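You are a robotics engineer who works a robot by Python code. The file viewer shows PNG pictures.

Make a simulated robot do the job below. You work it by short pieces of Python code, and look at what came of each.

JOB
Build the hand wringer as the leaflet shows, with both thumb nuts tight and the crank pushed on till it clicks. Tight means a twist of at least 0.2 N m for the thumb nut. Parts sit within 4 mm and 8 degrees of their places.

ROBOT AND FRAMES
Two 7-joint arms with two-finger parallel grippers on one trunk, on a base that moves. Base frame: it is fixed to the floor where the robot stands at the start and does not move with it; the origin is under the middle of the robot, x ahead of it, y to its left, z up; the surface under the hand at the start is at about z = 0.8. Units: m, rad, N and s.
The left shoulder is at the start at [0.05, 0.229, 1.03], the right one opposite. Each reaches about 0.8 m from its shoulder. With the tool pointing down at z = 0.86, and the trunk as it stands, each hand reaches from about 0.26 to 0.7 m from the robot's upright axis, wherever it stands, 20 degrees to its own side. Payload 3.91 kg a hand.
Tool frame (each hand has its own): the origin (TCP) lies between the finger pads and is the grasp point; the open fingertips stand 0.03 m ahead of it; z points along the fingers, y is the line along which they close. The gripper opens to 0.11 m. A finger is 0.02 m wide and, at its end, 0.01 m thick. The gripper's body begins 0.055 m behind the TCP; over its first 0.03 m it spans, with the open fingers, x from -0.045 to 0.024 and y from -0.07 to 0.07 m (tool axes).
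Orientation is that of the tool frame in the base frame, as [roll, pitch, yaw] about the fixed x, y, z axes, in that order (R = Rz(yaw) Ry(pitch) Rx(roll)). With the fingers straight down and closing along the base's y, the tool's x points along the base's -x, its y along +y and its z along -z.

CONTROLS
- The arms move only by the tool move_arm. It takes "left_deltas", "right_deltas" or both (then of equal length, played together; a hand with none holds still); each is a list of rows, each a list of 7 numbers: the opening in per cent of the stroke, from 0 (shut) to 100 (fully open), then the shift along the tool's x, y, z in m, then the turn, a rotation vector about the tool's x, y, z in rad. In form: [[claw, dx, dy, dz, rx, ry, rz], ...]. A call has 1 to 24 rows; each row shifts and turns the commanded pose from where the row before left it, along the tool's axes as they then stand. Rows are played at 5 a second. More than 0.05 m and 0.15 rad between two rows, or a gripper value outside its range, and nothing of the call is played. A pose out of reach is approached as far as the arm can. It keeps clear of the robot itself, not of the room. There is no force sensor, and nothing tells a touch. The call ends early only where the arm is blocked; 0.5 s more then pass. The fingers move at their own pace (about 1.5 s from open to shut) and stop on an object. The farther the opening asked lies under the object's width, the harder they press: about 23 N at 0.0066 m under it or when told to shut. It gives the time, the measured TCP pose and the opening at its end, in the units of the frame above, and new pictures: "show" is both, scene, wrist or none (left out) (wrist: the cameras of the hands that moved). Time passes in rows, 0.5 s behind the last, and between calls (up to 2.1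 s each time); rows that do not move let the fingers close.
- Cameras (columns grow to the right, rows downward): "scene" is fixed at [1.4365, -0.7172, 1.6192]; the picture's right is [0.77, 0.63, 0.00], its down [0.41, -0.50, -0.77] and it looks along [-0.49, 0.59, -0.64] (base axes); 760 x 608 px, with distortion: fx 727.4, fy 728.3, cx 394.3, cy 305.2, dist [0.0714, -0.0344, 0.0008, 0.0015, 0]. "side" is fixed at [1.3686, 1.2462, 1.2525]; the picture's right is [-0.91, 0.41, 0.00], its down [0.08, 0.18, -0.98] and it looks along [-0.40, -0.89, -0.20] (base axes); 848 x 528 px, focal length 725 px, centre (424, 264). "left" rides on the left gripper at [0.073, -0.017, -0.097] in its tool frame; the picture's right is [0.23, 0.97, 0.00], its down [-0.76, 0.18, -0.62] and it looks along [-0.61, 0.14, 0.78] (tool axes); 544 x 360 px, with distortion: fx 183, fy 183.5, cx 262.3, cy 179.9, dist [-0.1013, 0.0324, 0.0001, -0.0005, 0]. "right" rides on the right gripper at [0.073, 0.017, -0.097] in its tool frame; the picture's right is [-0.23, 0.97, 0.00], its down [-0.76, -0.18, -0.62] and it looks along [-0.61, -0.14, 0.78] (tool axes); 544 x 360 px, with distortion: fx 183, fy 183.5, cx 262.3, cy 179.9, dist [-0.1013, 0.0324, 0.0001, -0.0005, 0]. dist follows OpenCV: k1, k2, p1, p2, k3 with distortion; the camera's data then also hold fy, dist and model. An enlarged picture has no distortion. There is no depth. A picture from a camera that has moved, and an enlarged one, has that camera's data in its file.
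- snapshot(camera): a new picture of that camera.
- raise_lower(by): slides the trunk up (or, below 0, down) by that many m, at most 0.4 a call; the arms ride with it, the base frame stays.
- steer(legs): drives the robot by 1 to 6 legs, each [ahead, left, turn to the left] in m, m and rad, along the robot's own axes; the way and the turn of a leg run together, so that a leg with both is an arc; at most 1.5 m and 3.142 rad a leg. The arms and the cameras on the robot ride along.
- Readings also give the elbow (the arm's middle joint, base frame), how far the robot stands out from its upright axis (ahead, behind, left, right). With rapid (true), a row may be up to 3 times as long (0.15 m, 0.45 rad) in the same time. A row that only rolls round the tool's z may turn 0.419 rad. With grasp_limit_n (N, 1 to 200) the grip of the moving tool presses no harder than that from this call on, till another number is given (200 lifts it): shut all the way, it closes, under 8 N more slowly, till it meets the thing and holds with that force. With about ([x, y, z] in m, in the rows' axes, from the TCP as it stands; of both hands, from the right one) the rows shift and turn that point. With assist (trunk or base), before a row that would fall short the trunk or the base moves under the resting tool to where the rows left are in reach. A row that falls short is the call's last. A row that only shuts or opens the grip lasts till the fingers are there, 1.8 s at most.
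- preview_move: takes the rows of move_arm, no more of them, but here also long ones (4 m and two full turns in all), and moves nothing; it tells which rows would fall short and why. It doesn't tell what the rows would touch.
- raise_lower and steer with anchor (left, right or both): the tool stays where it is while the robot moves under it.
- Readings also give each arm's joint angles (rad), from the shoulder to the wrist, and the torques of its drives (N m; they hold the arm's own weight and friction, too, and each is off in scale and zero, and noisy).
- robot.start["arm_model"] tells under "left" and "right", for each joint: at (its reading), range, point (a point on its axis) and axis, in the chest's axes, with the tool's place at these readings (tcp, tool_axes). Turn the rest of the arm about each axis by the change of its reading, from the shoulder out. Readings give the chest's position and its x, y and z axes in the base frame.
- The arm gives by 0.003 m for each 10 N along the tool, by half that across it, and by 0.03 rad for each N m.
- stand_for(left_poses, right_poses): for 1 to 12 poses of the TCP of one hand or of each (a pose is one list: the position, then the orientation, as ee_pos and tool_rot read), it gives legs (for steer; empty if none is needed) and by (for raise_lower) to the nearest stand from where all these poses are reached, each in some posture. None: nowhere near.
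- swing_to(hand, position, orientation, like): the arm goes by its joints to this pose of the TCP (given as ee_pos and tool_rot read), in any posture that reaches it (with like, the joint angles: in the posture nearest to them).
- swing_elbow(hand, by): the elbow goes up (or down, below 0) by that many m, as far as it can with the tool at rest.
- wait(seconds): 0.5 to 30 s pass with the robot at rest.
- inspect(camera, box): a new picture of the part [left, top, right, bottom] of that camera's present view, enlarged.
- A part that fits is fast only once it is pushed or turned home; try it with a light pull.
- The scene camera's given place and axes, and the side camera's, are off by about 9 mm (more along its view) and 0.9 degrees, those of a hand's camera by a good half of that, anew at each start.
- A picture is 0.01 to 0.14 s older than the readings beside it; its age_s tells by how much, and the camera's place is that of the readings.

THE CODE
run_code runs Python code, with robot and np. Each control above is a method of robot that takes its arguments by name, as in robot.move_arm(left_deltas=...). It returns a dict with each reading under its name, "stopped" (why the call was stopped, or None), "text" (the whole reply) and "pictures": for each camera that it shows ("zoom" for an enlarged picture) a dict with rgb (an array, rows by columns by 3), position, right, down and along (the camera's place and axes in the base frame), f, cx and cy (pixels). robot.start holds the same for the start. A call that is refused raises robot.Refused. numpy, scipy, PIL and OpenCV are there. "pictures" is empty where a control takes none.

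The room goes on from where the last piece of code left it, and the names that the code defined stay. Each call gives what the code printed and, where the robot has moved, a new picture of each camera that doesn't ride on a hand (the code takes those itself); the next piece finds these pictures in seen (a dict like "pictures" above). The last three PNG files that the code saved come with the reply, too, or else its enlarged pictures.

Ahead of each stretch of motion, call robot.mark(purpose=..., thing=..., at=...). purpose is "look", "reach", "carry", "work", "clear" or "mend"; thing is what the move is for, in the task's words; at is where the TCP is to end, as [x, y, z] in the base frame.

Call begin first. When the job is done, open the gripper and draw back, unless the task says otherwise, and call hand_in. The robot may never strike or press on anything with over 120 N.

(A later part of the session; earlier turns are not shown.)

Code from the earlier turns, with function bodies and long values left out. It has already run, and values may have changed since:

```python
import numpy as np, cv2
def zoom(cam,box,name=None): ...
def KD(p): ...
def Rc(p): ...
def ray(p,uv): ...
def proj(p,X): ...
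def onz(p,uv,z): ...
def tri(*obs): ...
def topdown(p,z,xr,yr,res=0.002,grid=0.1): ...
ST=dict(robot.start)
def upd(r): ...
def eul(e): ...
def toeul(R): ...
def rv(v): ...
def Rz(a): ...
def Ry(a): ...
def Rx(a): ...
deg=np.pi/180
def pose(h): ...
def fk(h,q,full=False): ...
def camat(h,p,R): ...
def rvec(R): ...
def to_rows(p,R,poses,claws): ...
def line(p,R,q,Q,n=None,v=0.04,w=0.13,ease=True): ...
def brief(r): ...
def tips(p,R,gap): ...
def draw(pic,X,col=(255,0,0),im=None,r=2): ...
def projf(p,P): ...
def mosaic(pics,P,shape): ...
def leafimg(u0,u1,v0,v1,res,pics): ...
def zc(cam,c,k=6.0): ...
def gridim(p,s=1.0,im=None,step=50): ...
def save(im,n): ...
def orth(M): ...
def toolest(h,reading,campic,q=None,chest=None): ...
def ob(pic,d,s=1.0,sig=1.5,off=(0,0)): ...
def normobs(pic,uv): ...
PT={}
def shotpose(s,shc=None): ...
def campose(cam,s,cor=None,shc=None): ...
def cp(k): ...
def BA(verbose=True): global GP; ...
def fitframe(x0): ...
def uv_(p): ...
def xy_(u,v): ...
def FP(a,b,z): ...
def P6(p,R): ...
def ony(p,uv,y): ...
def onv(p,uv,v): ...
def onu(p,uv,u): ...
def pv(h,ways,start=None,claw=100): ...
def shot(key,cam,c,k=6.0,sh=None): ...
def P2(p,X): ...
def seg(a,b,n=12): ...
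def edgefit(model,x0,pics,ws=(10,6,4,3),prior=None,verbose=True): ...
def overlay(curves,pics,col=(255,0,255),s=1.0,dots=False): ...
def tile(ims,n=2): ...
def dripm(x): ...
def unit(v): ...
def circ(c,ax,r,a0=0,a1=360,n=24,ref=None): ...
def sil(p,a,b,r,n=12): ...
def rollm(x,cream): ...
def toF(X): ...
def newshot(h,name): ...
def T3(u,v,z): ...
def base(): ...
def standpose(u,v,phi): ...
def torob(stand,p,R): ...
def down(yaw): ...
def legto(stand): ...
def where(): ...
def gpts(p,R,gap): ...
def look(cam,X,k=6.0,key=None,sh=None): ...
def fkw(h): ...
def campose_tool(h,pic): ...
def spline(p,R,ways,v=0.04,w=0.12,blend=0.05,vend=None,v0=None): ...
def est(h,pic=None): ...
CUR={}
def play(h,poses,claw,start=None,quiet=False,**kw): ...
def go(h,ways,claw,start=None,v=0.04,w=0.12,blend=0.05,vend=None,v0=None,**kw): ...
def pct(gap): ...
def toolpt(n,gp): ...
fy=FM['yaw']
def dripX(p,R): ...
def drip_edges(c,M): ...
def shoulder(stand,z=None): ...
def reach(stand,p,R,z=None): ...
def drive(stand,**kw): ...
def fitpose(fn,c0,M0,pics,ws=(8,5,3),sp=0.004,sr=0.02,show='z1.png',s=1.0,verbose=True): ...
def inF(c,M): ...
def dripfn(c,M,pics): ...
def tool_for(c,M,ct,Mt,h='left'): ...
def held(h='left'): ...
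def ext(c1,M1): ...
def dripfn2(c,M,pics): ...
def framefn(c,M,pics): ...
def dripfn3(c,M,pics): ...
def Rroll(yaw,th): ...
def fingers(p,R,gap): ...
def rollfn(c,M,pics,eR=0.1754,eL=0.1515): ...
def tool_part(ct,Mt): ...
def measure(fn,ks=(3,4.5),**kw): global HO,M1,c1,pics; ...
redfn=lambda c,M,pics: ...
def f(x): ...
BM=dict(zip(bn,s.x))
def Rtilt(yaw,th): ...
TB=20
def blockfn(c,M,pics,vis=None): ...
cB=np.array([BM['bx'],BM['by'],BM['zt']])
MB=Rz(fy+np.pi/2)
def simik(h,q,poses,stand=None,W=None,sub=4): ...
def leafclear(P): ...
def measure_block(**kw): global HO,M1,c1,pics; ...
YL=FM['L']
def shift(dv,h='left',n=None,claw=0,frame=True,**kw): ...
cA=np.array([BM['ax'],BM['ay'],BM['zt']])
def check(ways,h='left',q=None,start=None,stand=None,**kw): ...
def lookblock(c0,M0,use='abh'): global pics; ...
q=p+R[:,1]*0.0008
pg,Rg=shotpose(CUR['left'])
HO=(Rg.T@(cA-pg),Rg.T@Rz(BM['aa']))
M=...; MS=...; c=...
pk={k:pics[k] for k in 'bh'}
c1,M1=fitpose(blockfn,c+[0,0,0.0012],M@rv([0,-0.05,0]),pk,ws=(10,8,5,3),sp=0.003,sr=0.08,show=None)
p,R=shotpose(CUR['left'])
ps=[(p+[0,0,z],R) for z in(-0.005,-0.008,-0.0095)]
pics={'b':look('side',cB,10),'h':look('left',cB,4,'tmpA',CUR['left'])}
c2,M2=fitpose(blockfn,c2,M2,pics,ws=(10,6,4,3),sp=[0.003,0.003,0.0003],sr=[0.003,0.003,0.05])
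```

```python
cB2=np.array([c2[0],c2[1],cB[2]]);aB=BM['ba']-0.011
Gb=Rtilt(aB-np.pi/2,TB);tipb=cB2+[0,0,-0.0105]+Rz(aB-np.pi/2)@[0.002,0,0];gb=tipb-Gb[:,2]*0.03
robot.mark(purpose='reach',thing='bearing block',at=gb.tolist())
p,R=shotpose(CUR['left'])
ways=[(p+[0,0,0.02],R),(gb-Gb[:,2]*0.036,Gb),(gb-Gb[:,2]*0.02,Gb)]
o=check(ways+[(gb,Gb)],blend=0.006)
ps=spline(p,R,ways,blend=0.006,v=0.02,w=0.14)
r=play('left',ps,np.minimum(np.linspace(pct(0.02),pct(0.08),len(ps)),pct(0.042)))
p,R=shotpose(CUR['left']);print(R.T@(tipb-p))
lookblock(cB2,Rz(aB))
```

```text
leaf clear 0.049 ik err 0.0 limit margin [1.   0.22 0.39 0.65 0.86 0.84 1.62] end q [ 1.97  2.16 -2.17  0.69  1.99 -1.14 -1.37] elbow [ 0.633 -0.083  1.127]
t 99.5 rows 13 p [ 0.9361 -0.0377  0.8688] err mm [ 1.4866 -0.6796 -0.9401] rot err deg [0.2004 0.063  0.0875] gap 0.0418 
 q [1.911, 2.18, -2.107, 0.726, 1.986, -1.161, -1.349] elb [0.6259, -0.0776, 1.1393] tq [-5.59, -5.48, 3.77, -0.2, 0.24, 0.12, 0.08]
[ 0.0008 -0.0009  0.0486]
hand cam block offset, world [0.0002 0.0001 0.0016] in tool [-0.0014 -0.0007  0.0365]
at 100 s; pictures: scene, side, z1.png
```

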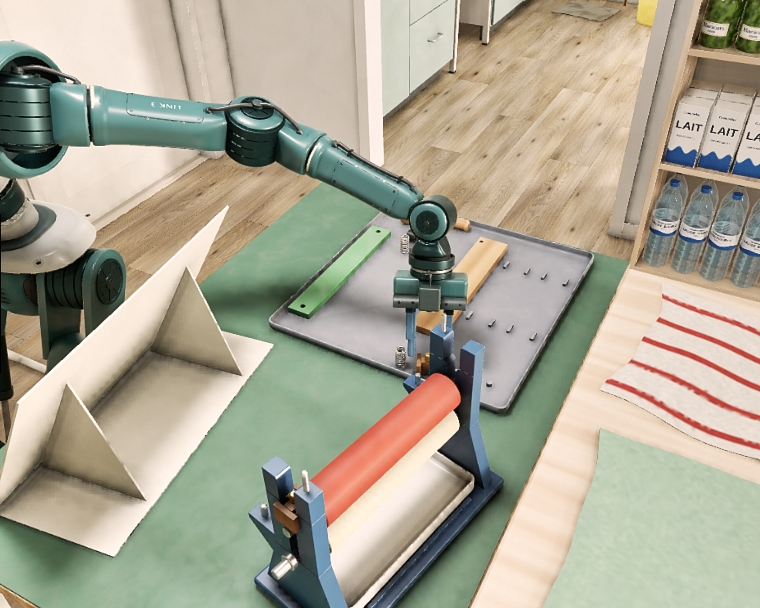

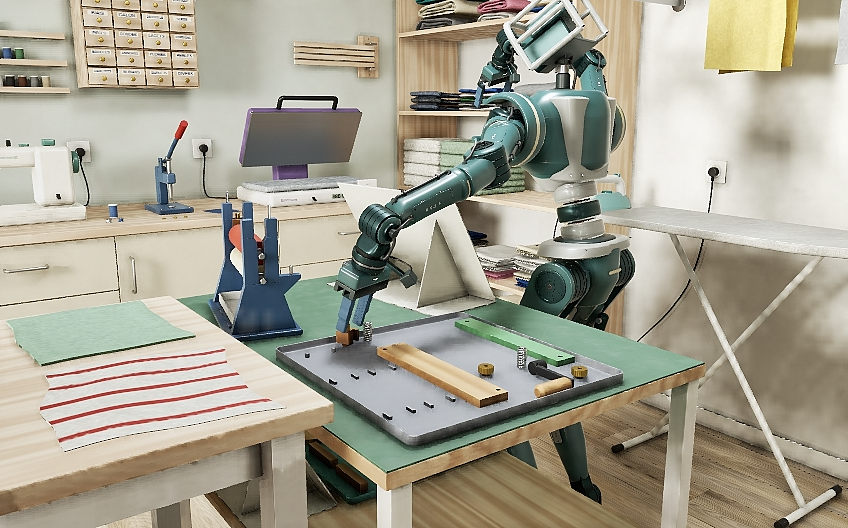

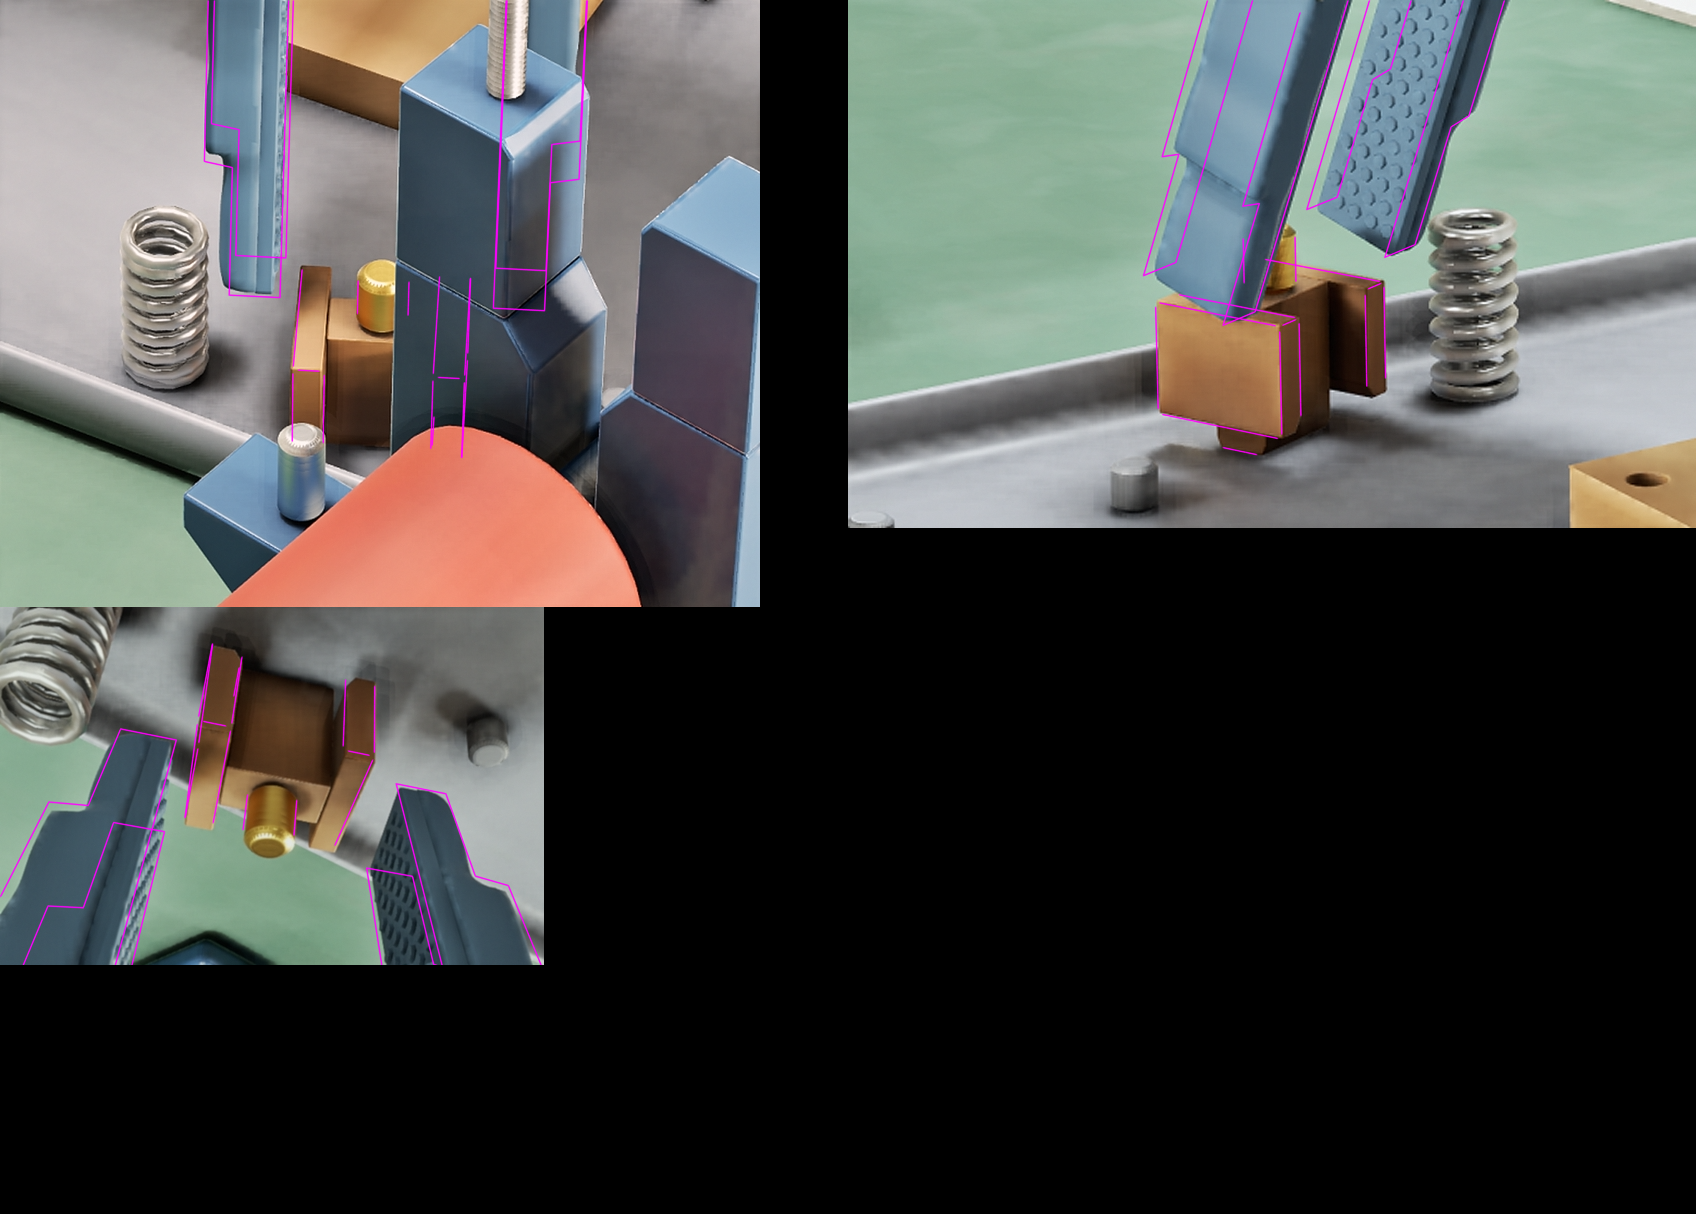

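```python
g2=gb-Gb[:,1]*0.0003
r=play('left',[(g2-Gb[:,2]*d,Gb) for d in(0.012,0.004,0,0)],[pct(0.042)]*3+[0])
pg,Rg=shotpose(CUR['left']);HO=(Rg.T@(cB2-pg),Rg.T@Rz(aB));HO[0][1]=0;print(HO[0])
if 0.030<ST['left_finger_gap']<0.035:
    tp,tR=tool_part(FP(0,YL,1.076),MB)
    robot.mark(purpose='carry',thing='bearing block',at=tool_part(FP(0,YL,1.012),MB)[0].tolist())
    ways=[(pg+[0,0,0.09],Rg),(tp+[-0.055,0.06,0.035],tR),(tp+[0,0,0.035],tR),(tp,tR)]
    o=check(ways+[tool_part(FP(0,YL,1.012),MB)],blend=[0.04,0.05,0.014,0.001])
    r=go('left',ways,0,blend=[0.04,0.05,0.014],v=0.045,v0=[0.25,0.6],vend=[0.5,0.3,0.2,0.1])
    measure_block(ws=(12,8,5,3),sp=0.002,sr=0.02)
```

```text
t 100.9 rows 4 p [ 0.9377 -0.0422  0.8499] err mm [-0.5853  0.6062 -1.0234] rot err deg [-0.2589 -0.2659  0.0926] gap 0.0331 
 q [1.997, 2.169, -2.169, 0.679, 1.976, -1.141, -1.375] elb [0.6333, -0.0813, 1.1252] tq [-4.77, -6.7, 3.64, -0.63, 0.28, -0.01, 0.09]
[-0.0027  0.      0.0188]
leaf clear 0.056 ik err 0.0 limit margin [1.02 0.34 0.43 0.69 0.87 0.69 1.65] end q [ 0.92  1.84 -1.31  0.82  1.9  -1.07  0.12] elbow [ 0.706 -0.154  1.245]
t 104.5 rows 16 p [ 1.0726 -0.1752  1.0935] err mm [ 2.6915 -0.7303  0.7926] rot err deg [ 0.1081  0.1437 -0.0599] gap 0.0331 
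 q [0.787, 1.845, -0.974, 0.731, 1.791, -1.253, 0.087] elb [0.7058, -0.1619, 1.2565] tq [1.31, 11.61, 3.72, -1.89, 0.13, 0.33, 0.07]
fit [ 0.0001 -0.0002  0.0005 -0.0012  0.0092 -0.0051] 
 mad 0.56 n 166 sd [0.0395 0.0578 0.0526 2.6812 2.9788 2.2241]
in frame mm [   2.8  134.4 1077.3] rot deg [-0.42  0.08 -0.35]
in tool [-0.003  -0.0002  0.0184]
at 105 s; pictures: scene, side, z1.png
```

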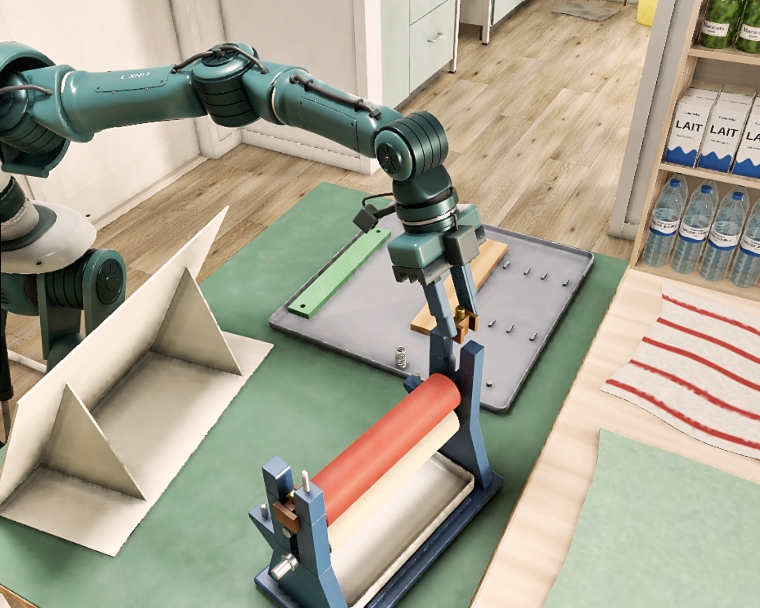

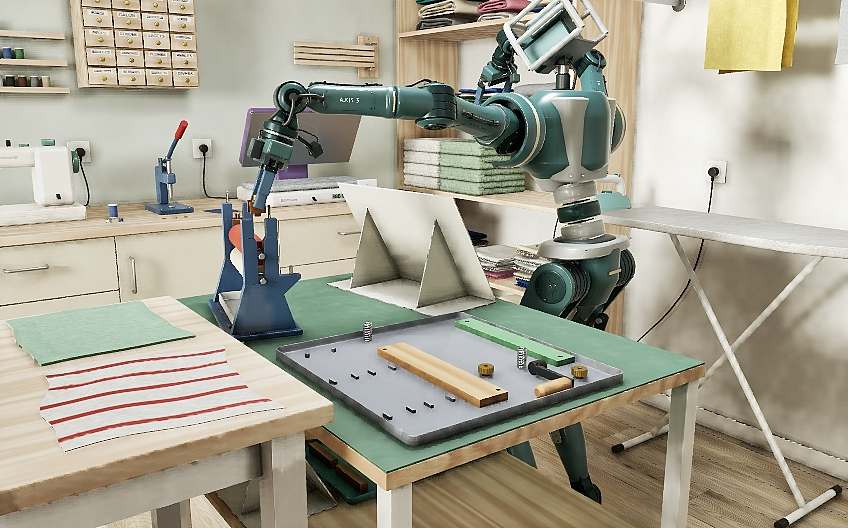

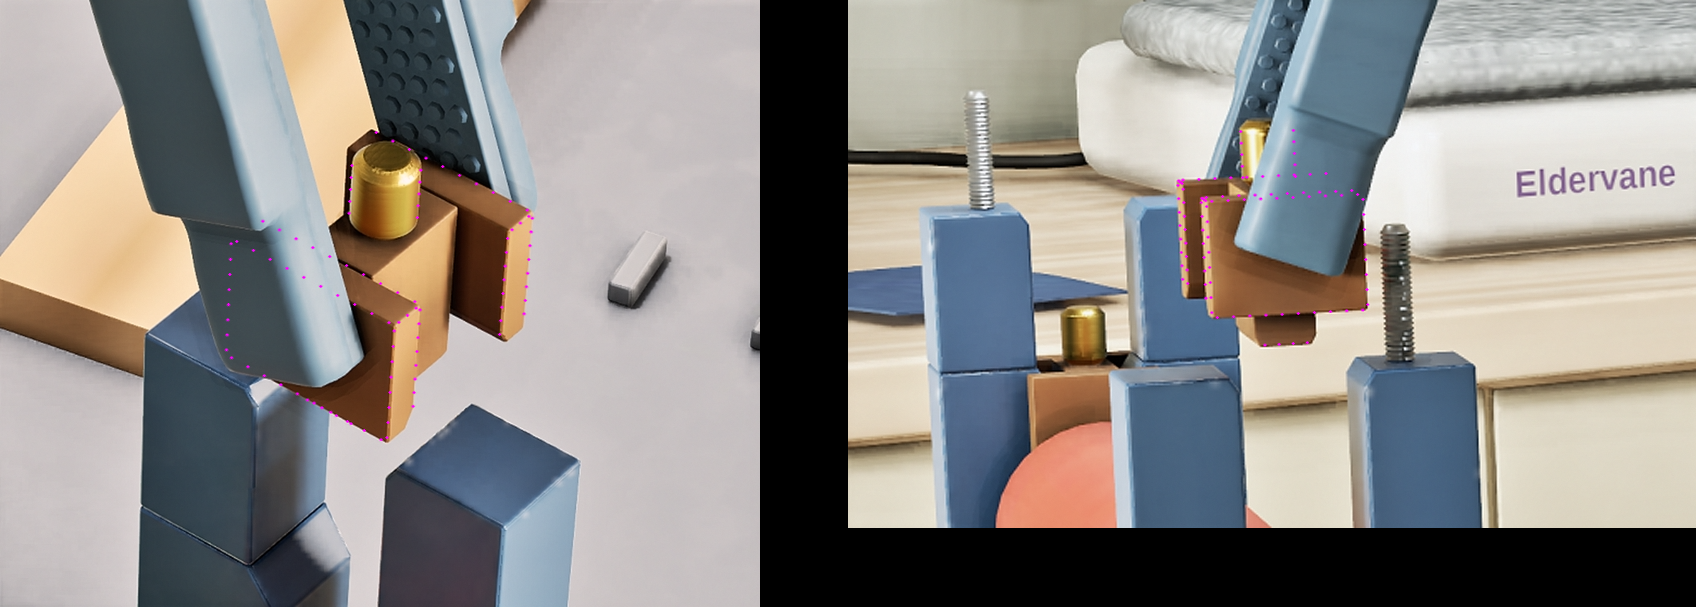

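```python
r=shift([[-0.0015,0.0003,-0.005],[-0.0023,0.0004,-0.010]])
measure_block(ws=(8,5,3),sp=0.002,sr=0.01)
e=toF(c1)-[0,YL,0]
if abs(e[1])<0.0013 and abs(e[0])<0.002:
    r=shift([[-e[0]*0.8,-e[1]*0.7,z] for z in(-0.004,-0.010)]);measure_block(ws=(8,5,3),sp=0.002,sr=0.01)
```

```text
t 105.3 rows 2 p [ 1.0701 -0.1735  1.0833] err mm [-0.1797  1.229  -0.162 ] rot err deg [0.0311 0.0468 0.0167] gap 0.0331 
 q [0.82, 1.861, -1.054, 0.77, 1.82, -1.216, 0.101] elb [0.7024, -0.157, 1.257] tq [1.11, 11.7, 3.79, -1.48, 0.05, 0.34, 0.12]
fit [-0.     -0.0005 -0.0001  0.0007 -0.0002  0.0006] 
 mad 0.57 n 166 sd [0.0409 0.0612 0.0588 2.778  2.9139 2.0439]
in frame mm [   0.2  135.5 1067. ] rot deg [-0.38  0.17 -0.3 ]
in tool [-0.003  -0.0007  0.0184]
t 106.0 rows 2 p [ 1.0699 -0.174   1.0729] err mm [-0.0332 -0.2762 -0.398 ] rot err deg [-0.1018 -0.0059 -0.037 ] gap 0.0331 
 q [0.838, 1.857, -1.101, 0.778, 1.838, -1.19, 0.103] elb [0.7084, -0.1572, 1.2556] tq [0.24, 10.94, 4.45, -2.31, -0.07, 0.2, 0.07]
fit [-0.0001  0.0007  0.0004 -0.0005 -0.0002  0.0004] 
 mad 0.42 n 165 sd [0.0368 0.0544 0.0487 2.4792 2.7427 1.991 ]
in frame mm [  -0.1  135.7 1057. ] rot deg [-0.47  0.13 -0.31]
in tool [-0.003   0.0001  0.0181]
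at 106 s; pictures: scene, side, z1.png
```

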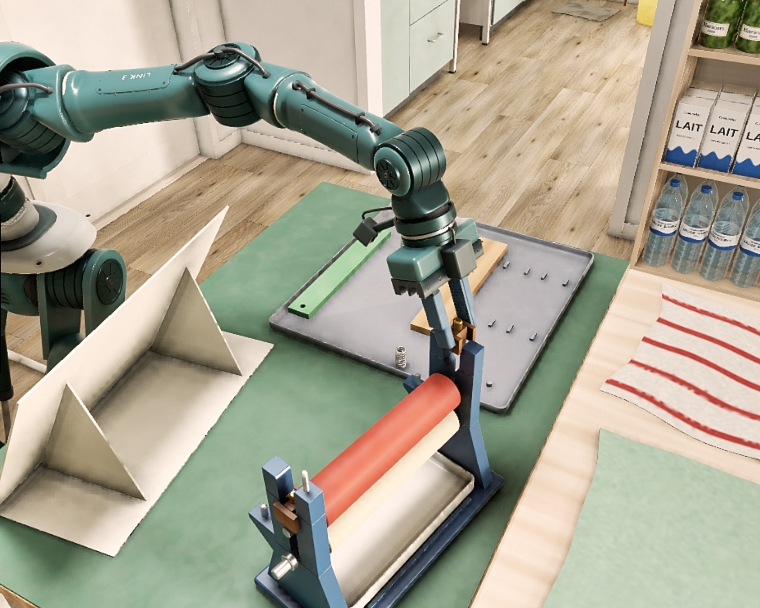

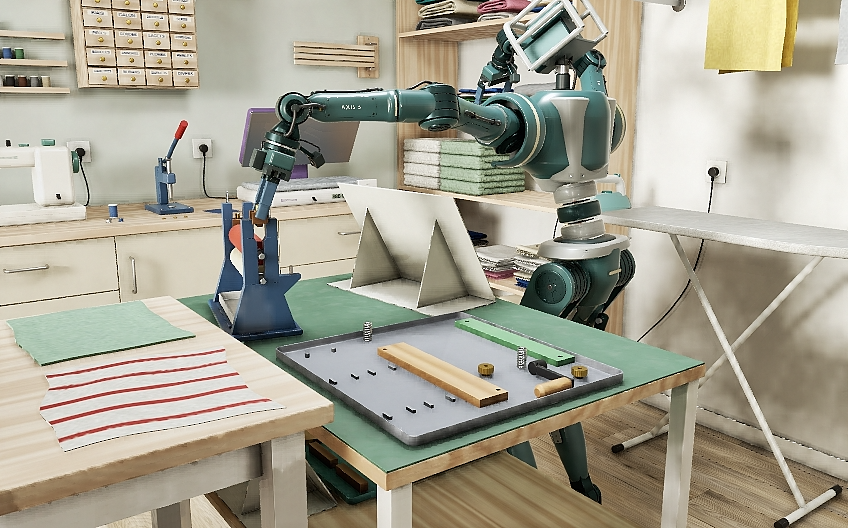

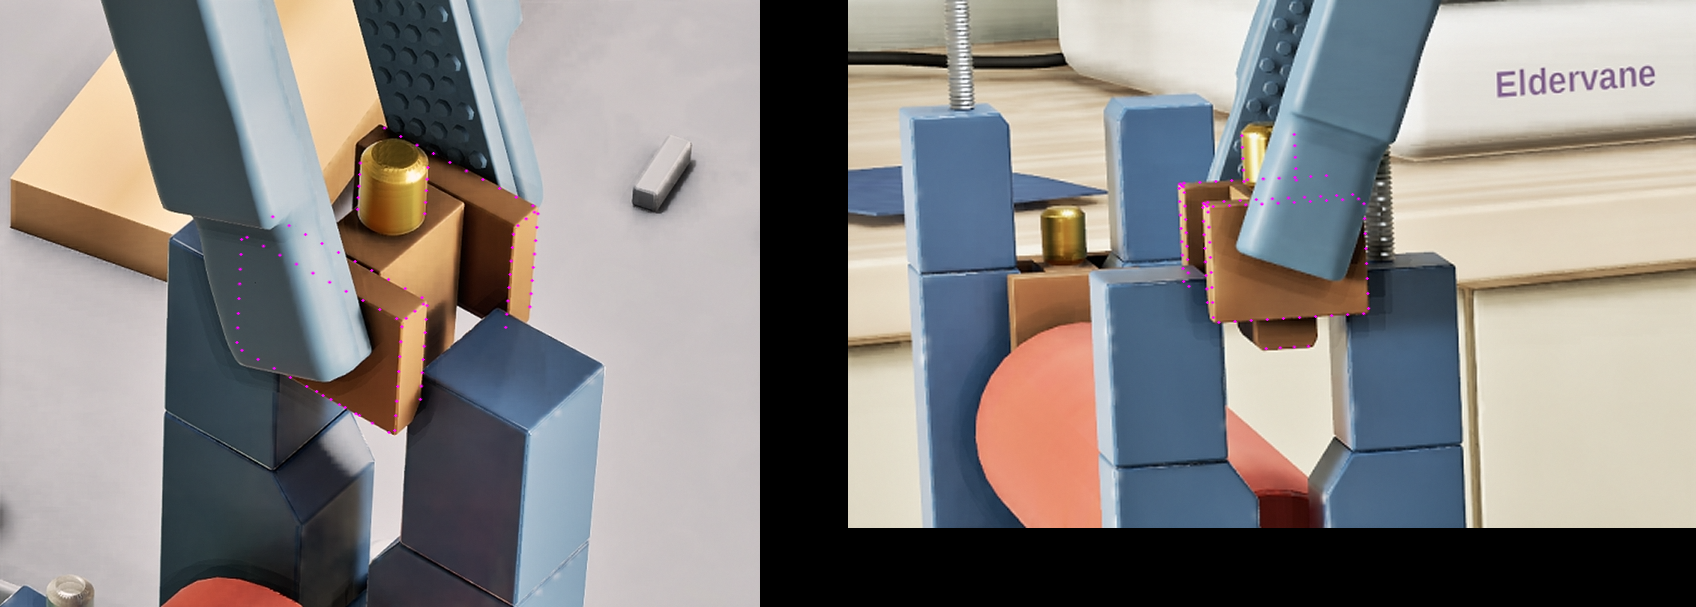

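```python
r=shift([[0.0,-0.0002,z] for z in(-0.008,-0.018,-0.027,-0.034,-0.04,-0.045)])
inF(*held())
if abs(toF(held()[0])[2]-1.012)<0.003:
    robot.mark(purpose='clear',thing='bearing block',at=FP(-0.04,YL,1.11).tolist())
    p,R=shotpose(CUR['left']);r=play('left',[(p,R)],pct(0.042))
cs=FP(0,YL,1.005)
pics={'a':look('scene',FP(0,YL,1.0),7),'b':look('side',FP(0,YL,1.0),9)}
save(tile(overlay(blockfn(cs,MB,pics),pics,dots=True).values()),'z1.png')
def springfn(c,M,pics):  # c: top centre
    ax=M[:,2];o=[]
    for k,p in pics.items():
        o+=[(k,C) for C in sil(p,c-ax*0.003,c-ax*0.032,0.0086,30)]
        d=p['position']-c;d-=ax*(d@ax)
        o+=[(k,circ(c-ax*0.0003,ax,0.0084,110,250,16,ref=d)),(k,circ(c-ax*0.0345,ax,0.0084,-60,60,14,ref=d))]
    return o
SP={};ims=[]
for k in('sprA','sprB'):
    pics={'a':look('scene',PT[k]-[0,0,0.017],12),'b':look('side',PT[k]-[0,0,0.017],12)}
    SP[k],_=fitpose(springfn,PT[k],np.eye(3),pics,ws=(8,6),sp=0.002,sr=0.0005,show=None);ims+=list(overlay(springfn(SP[k],np.eye(3),pics),pics,dots=True).values())
print(SP);save(cv2.resize(tile(ims),None,fx=0.6,fy=0.6,interpolation=cv2.INTER_AREA),'z2.png')
```

```text
t 107.6 rows 6 p [ 1.0685 -0.1728  1.0269] err mm [-1.3668  1.3767 -0.9685] rot err deg [ 0.0268 -0.0937 -0.0378] gap 0.0331 
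 q [0.899, 1.84, -1.302, 0.812, 1.92, -1.063, 0.11] elb [0.7044, -0.1554, 1.2466] tq [0.81, 10.41, 3.34, -2.38, 0.0, -0.07, 0.06]
in frame mm [  -1.5  136.9 1011. ] rot deg [-0.32  0.38 89.65]
t 108.1 rows 1 p [ 1.0684 -0.1726  1.0268] err mm [-0.1663  0.2104 -0.1265] rot err deg [ 0.0004 -0.0028  0.0068] gap 0.042 
 q [0.899, 1.84, -1.302, 0.812, 1.92, -1.063, 0.11] elb [0.7044, -0.1554, 1.2466] tq [0.39, 9.99, 4.38, -2.77, -0.04, 0.15, 0.03]
fit [ 0.     -0.0004 -0.0003 -0.     -0.     -0.    ] 
 mad 1.78 n 180 sd [0.0407 0.0612 0.0778 0.5059 0.4969 0.5   ]
fit [-0.0002  0.0001  0.0002  0.     -0.     -0.    ] 
 mad 1.35 n 114 sd [0.1249 0.1842 0.0787 0.4992 0.4988 0.5   ]
{'sprA': array([ 0.8971, -0.061 ,  0.8384]), 'sprB': array([0.6999, 0.1941, 0.839 ])}
at 108 s; pictures: scene, side, z1.png, z2.png
```

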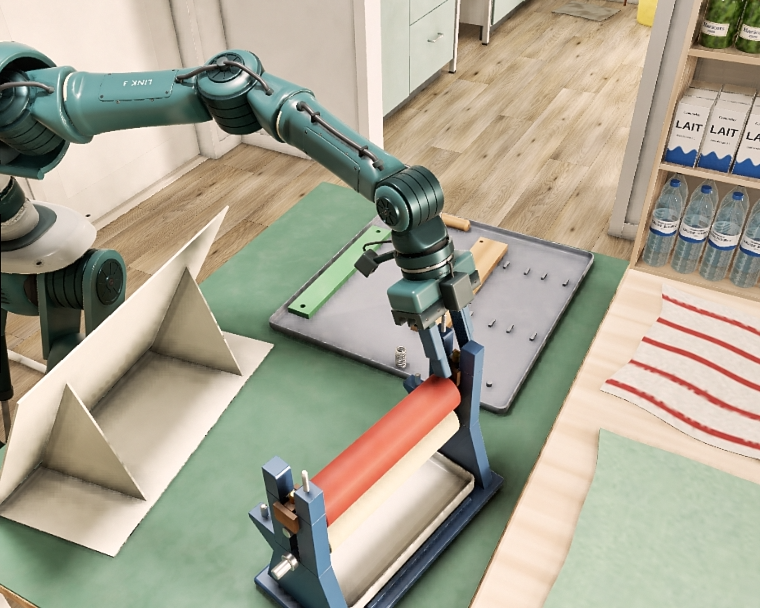

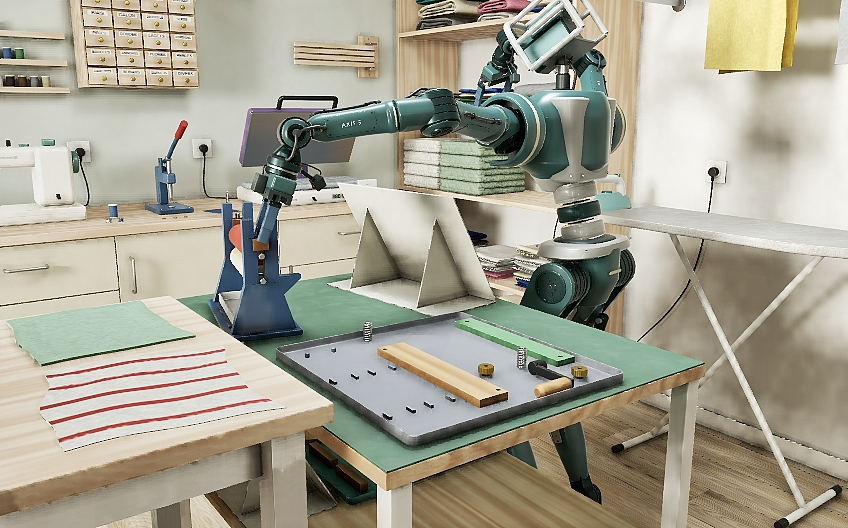

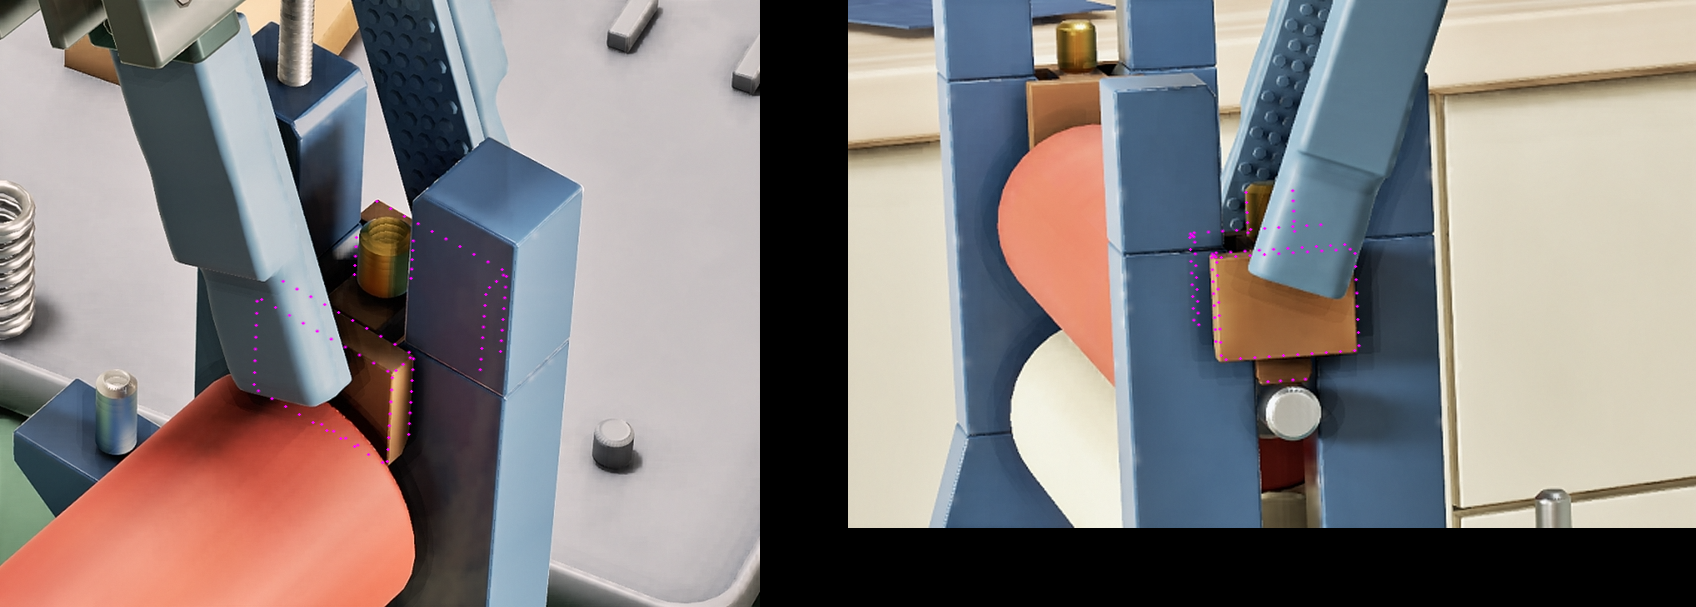

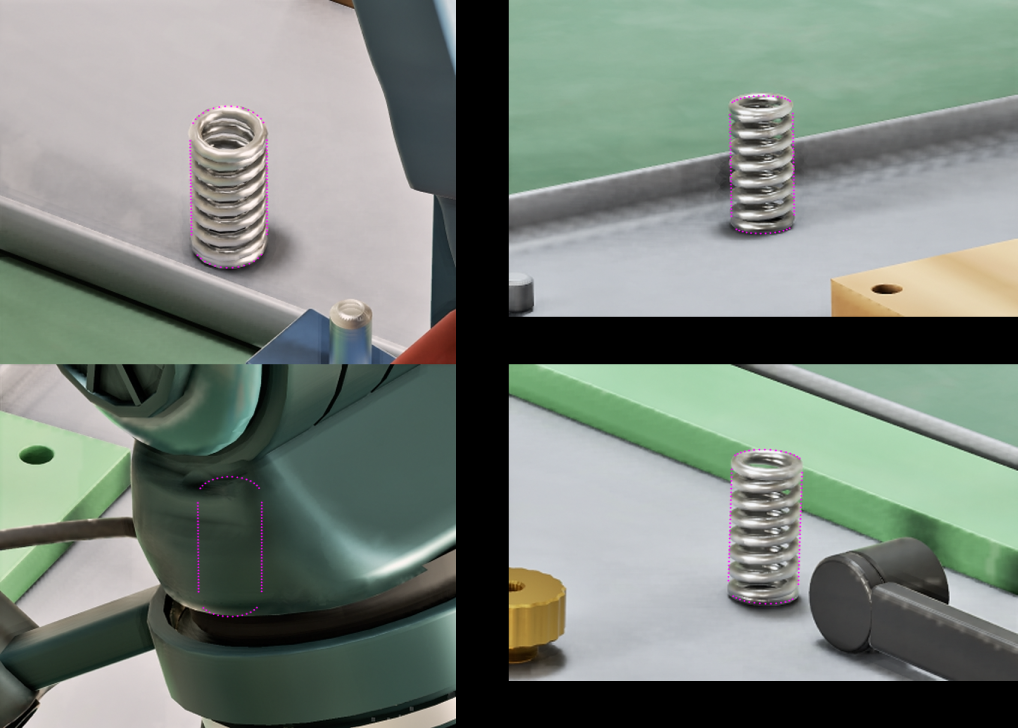

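```python
SP['sprB']=PT['sprB'].copy()
def springgrip(c,yaw):
    G=Rtilt(yaw,20);return c+Rz(yaw)@[-0.007,0,-0.015]-G@[0.01,0,0.03],G
gS,GS=springgrip(SP['sprA'],fy-0.15)
robot.mark(purpose='reach',thing='spring',at=gS.tolist())
p,R=shotpose(CUR['left'])
ways=[(p-R[:,2]*0.105,R),(FP(-0.15,0.21,1.09),GS),(gS-GS[:,2]*0.09,GS),(gS-GS[:,2]*0.024,GS)]
o=check(ways+[(gS,GS)],blend=[0.02,0.05,0.04,0.001])
ps=spline(p,R,ways,blend=[0.02,0.05,0.04],v=0.04,vend=[0.6,0.3,0.15])
r=play('left',ps,[pct(0.042)]*4+[pct(0.03)]*(len(ps)-4))
def lookspring(c0):
    global pics
    p,R=shotpose(CUR['left'])
    pics={'a':look('scene',c0,8),'b':look('side',c0,10),'h':look('left',c0,4,'tmpA',CUR['left'])}
    c1,M1=fitpose(springfn,c0,np.eye(3),{'h':pics['h']},ws=(10,6,4),sp=[0.003,0.003,0.0005],sr=0.001,show=None,verbose=False);print('hand cam offset, world',c1-c0,'in tool',R.T@(c1-p),'by est',R.T@(c0-p))
    ov=overlay(fingers(p,R,ST['left_finger_gap'])+springfn(c0,np.eye(3),pics),pics)
    save(cv2.resize(tile(ov.values(),3),None,fx=0.7,fy=0.7,interpolation=cv2.INTER_AREA),'z1.png');return c1
cc=lookspring(SP['sprA']);print(GS.T@(SP['sprA']-gS))
```

```text
leaf clear 0.103 ik err 0.0 limit margin [1.42 0.04 0.42 0.81 0.94 0.79 2.81] end q [ 1.55  2.36 -2.15  1.38  1.74 -0.65 -0.06] elbow [ 0.572 -0.036  1.195]
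t 111.3 rows 14 p [ 0.8798 -0.0611  0.8808] err mm [-1.4804 -2.8741  3.2604] rot err deg [-0.0902  0.006   0.3454] gap 0.0298 
 q [1.463, 2.412, -2.065, 1.473, 1.74, -0.67, -0.024] elb [0.5595, -0.0311, 1.2122] tq [-6.47, 0.77, 4.96, -1.6, -0.03, 0.33, 0.11]
hand cam offset, world [ 0.0027 -0.0001 -0.0021] in tool [-0.0033  0.0034  0.0486] by est [-0.0015  0.0031  0.0457]
[-0.0017  0.      0.0183]
at 111 s; pictures: scene, side, z1.png
```

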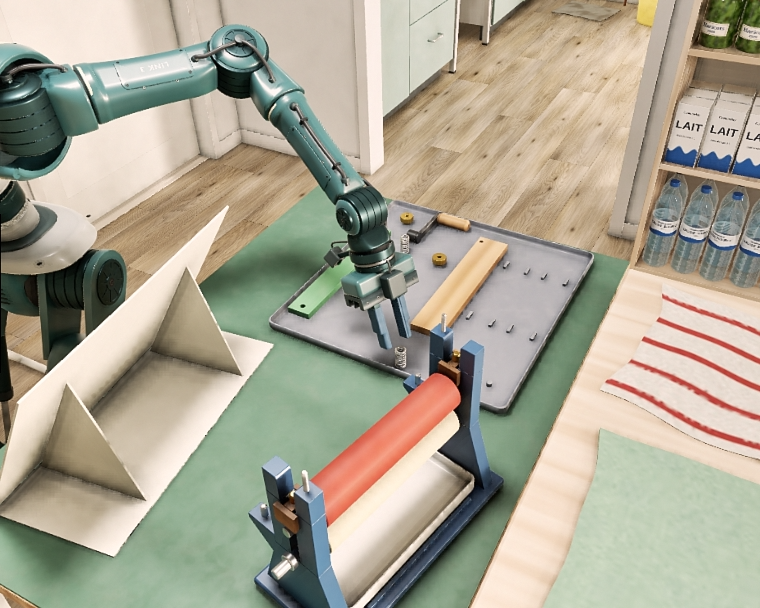

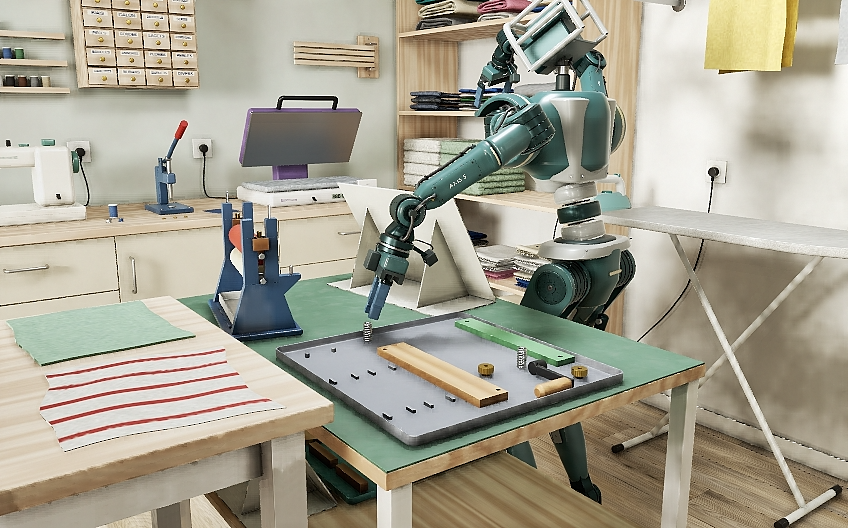

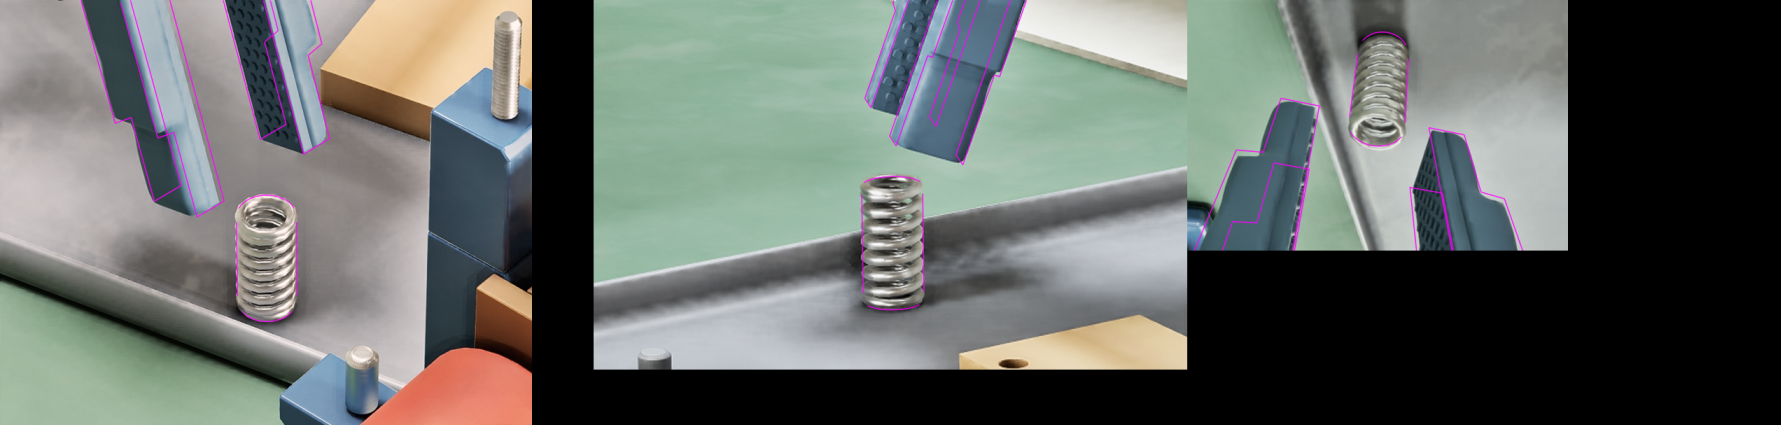

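```python
r=play('left',[(gS-GS[:,2]*d,GS) for d in(0.02,0.009,0.003,0.0)],pct(0.027))
cc=lookspring(SP['sprA']);p,R=shotpose(CUR['left']);e=R.T@((cc+SP['sprA'])/2-p)
def grab_spring(c):
    global HO,pg,Rg
    p,R=shotpose(CUR['left']);q=p+R[:,1]*e[1]*0.6*(abs(e[1])>0.001)
    r=play('left',([(q,R)] if abs(e[1])>0.001 else [])+[(q,R)],([pct(0.024)] if abs(e[1])>0.001 else [])+[0])
    pg,Rg=shotpose(CUR['left']);HO=(Rg.T@(c-pg),Rg.T@Rz(np.arctan2(Rg[1,2],Rg[0,2])));HO[0][1]=0;print(HO[0])
if abs(e[1])<0.0025 and abs(e[0]+0.0017)<0.002: grab_spring(SP['sprA'])
a=look('scene',SP['sprA'],8);b=look('side',SP['sprA'],10);save(tile([a['rgb'],b['rgb']]),'z2.png')
```

```text
t 112.5 rows 4 p [ 0.8905 -0.0586  0.8535] err mm [ 1.169   1.0731 -1.5049] rot err deg [-0.0845  0.0186 -0.1416] gap 0.027 
 q [1.553, 2.361, -2.147, 1.372, 1.752, -0.651, -0.082] elb [0.5716, -0.037, 1.1921] tq [-6.15, -0.28, 5.07, -1.46, 0.0, 0.37, 0.1]
hand cam offset, world [ 0.0029 -0.0005 -0.0017] in tool [-0.0035 -0.0012  0.0192] by est [-0.0013 -0.0012  0.0166]
t 113.3 rows 2 p [ 0.889  -0.0594  0.8532] err mm [-1.3896 -0.1079 -0.3301] rot err deg [ 0.2124  0.1701 -0.0068] gap 0.017 
 q [1.546, 2.36, -2.147, 1.379, 1.745, -0.649, -0.07] elb [0.5736, -0.0376, 1.1907] tq [-6.15, 0.67, 5.05, -0.8, -0.01, 0.35, 0.1]
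[-0.0028  0.      0.0167]
at 113 s; pictures: scene, side, z1.png, z2.png
```

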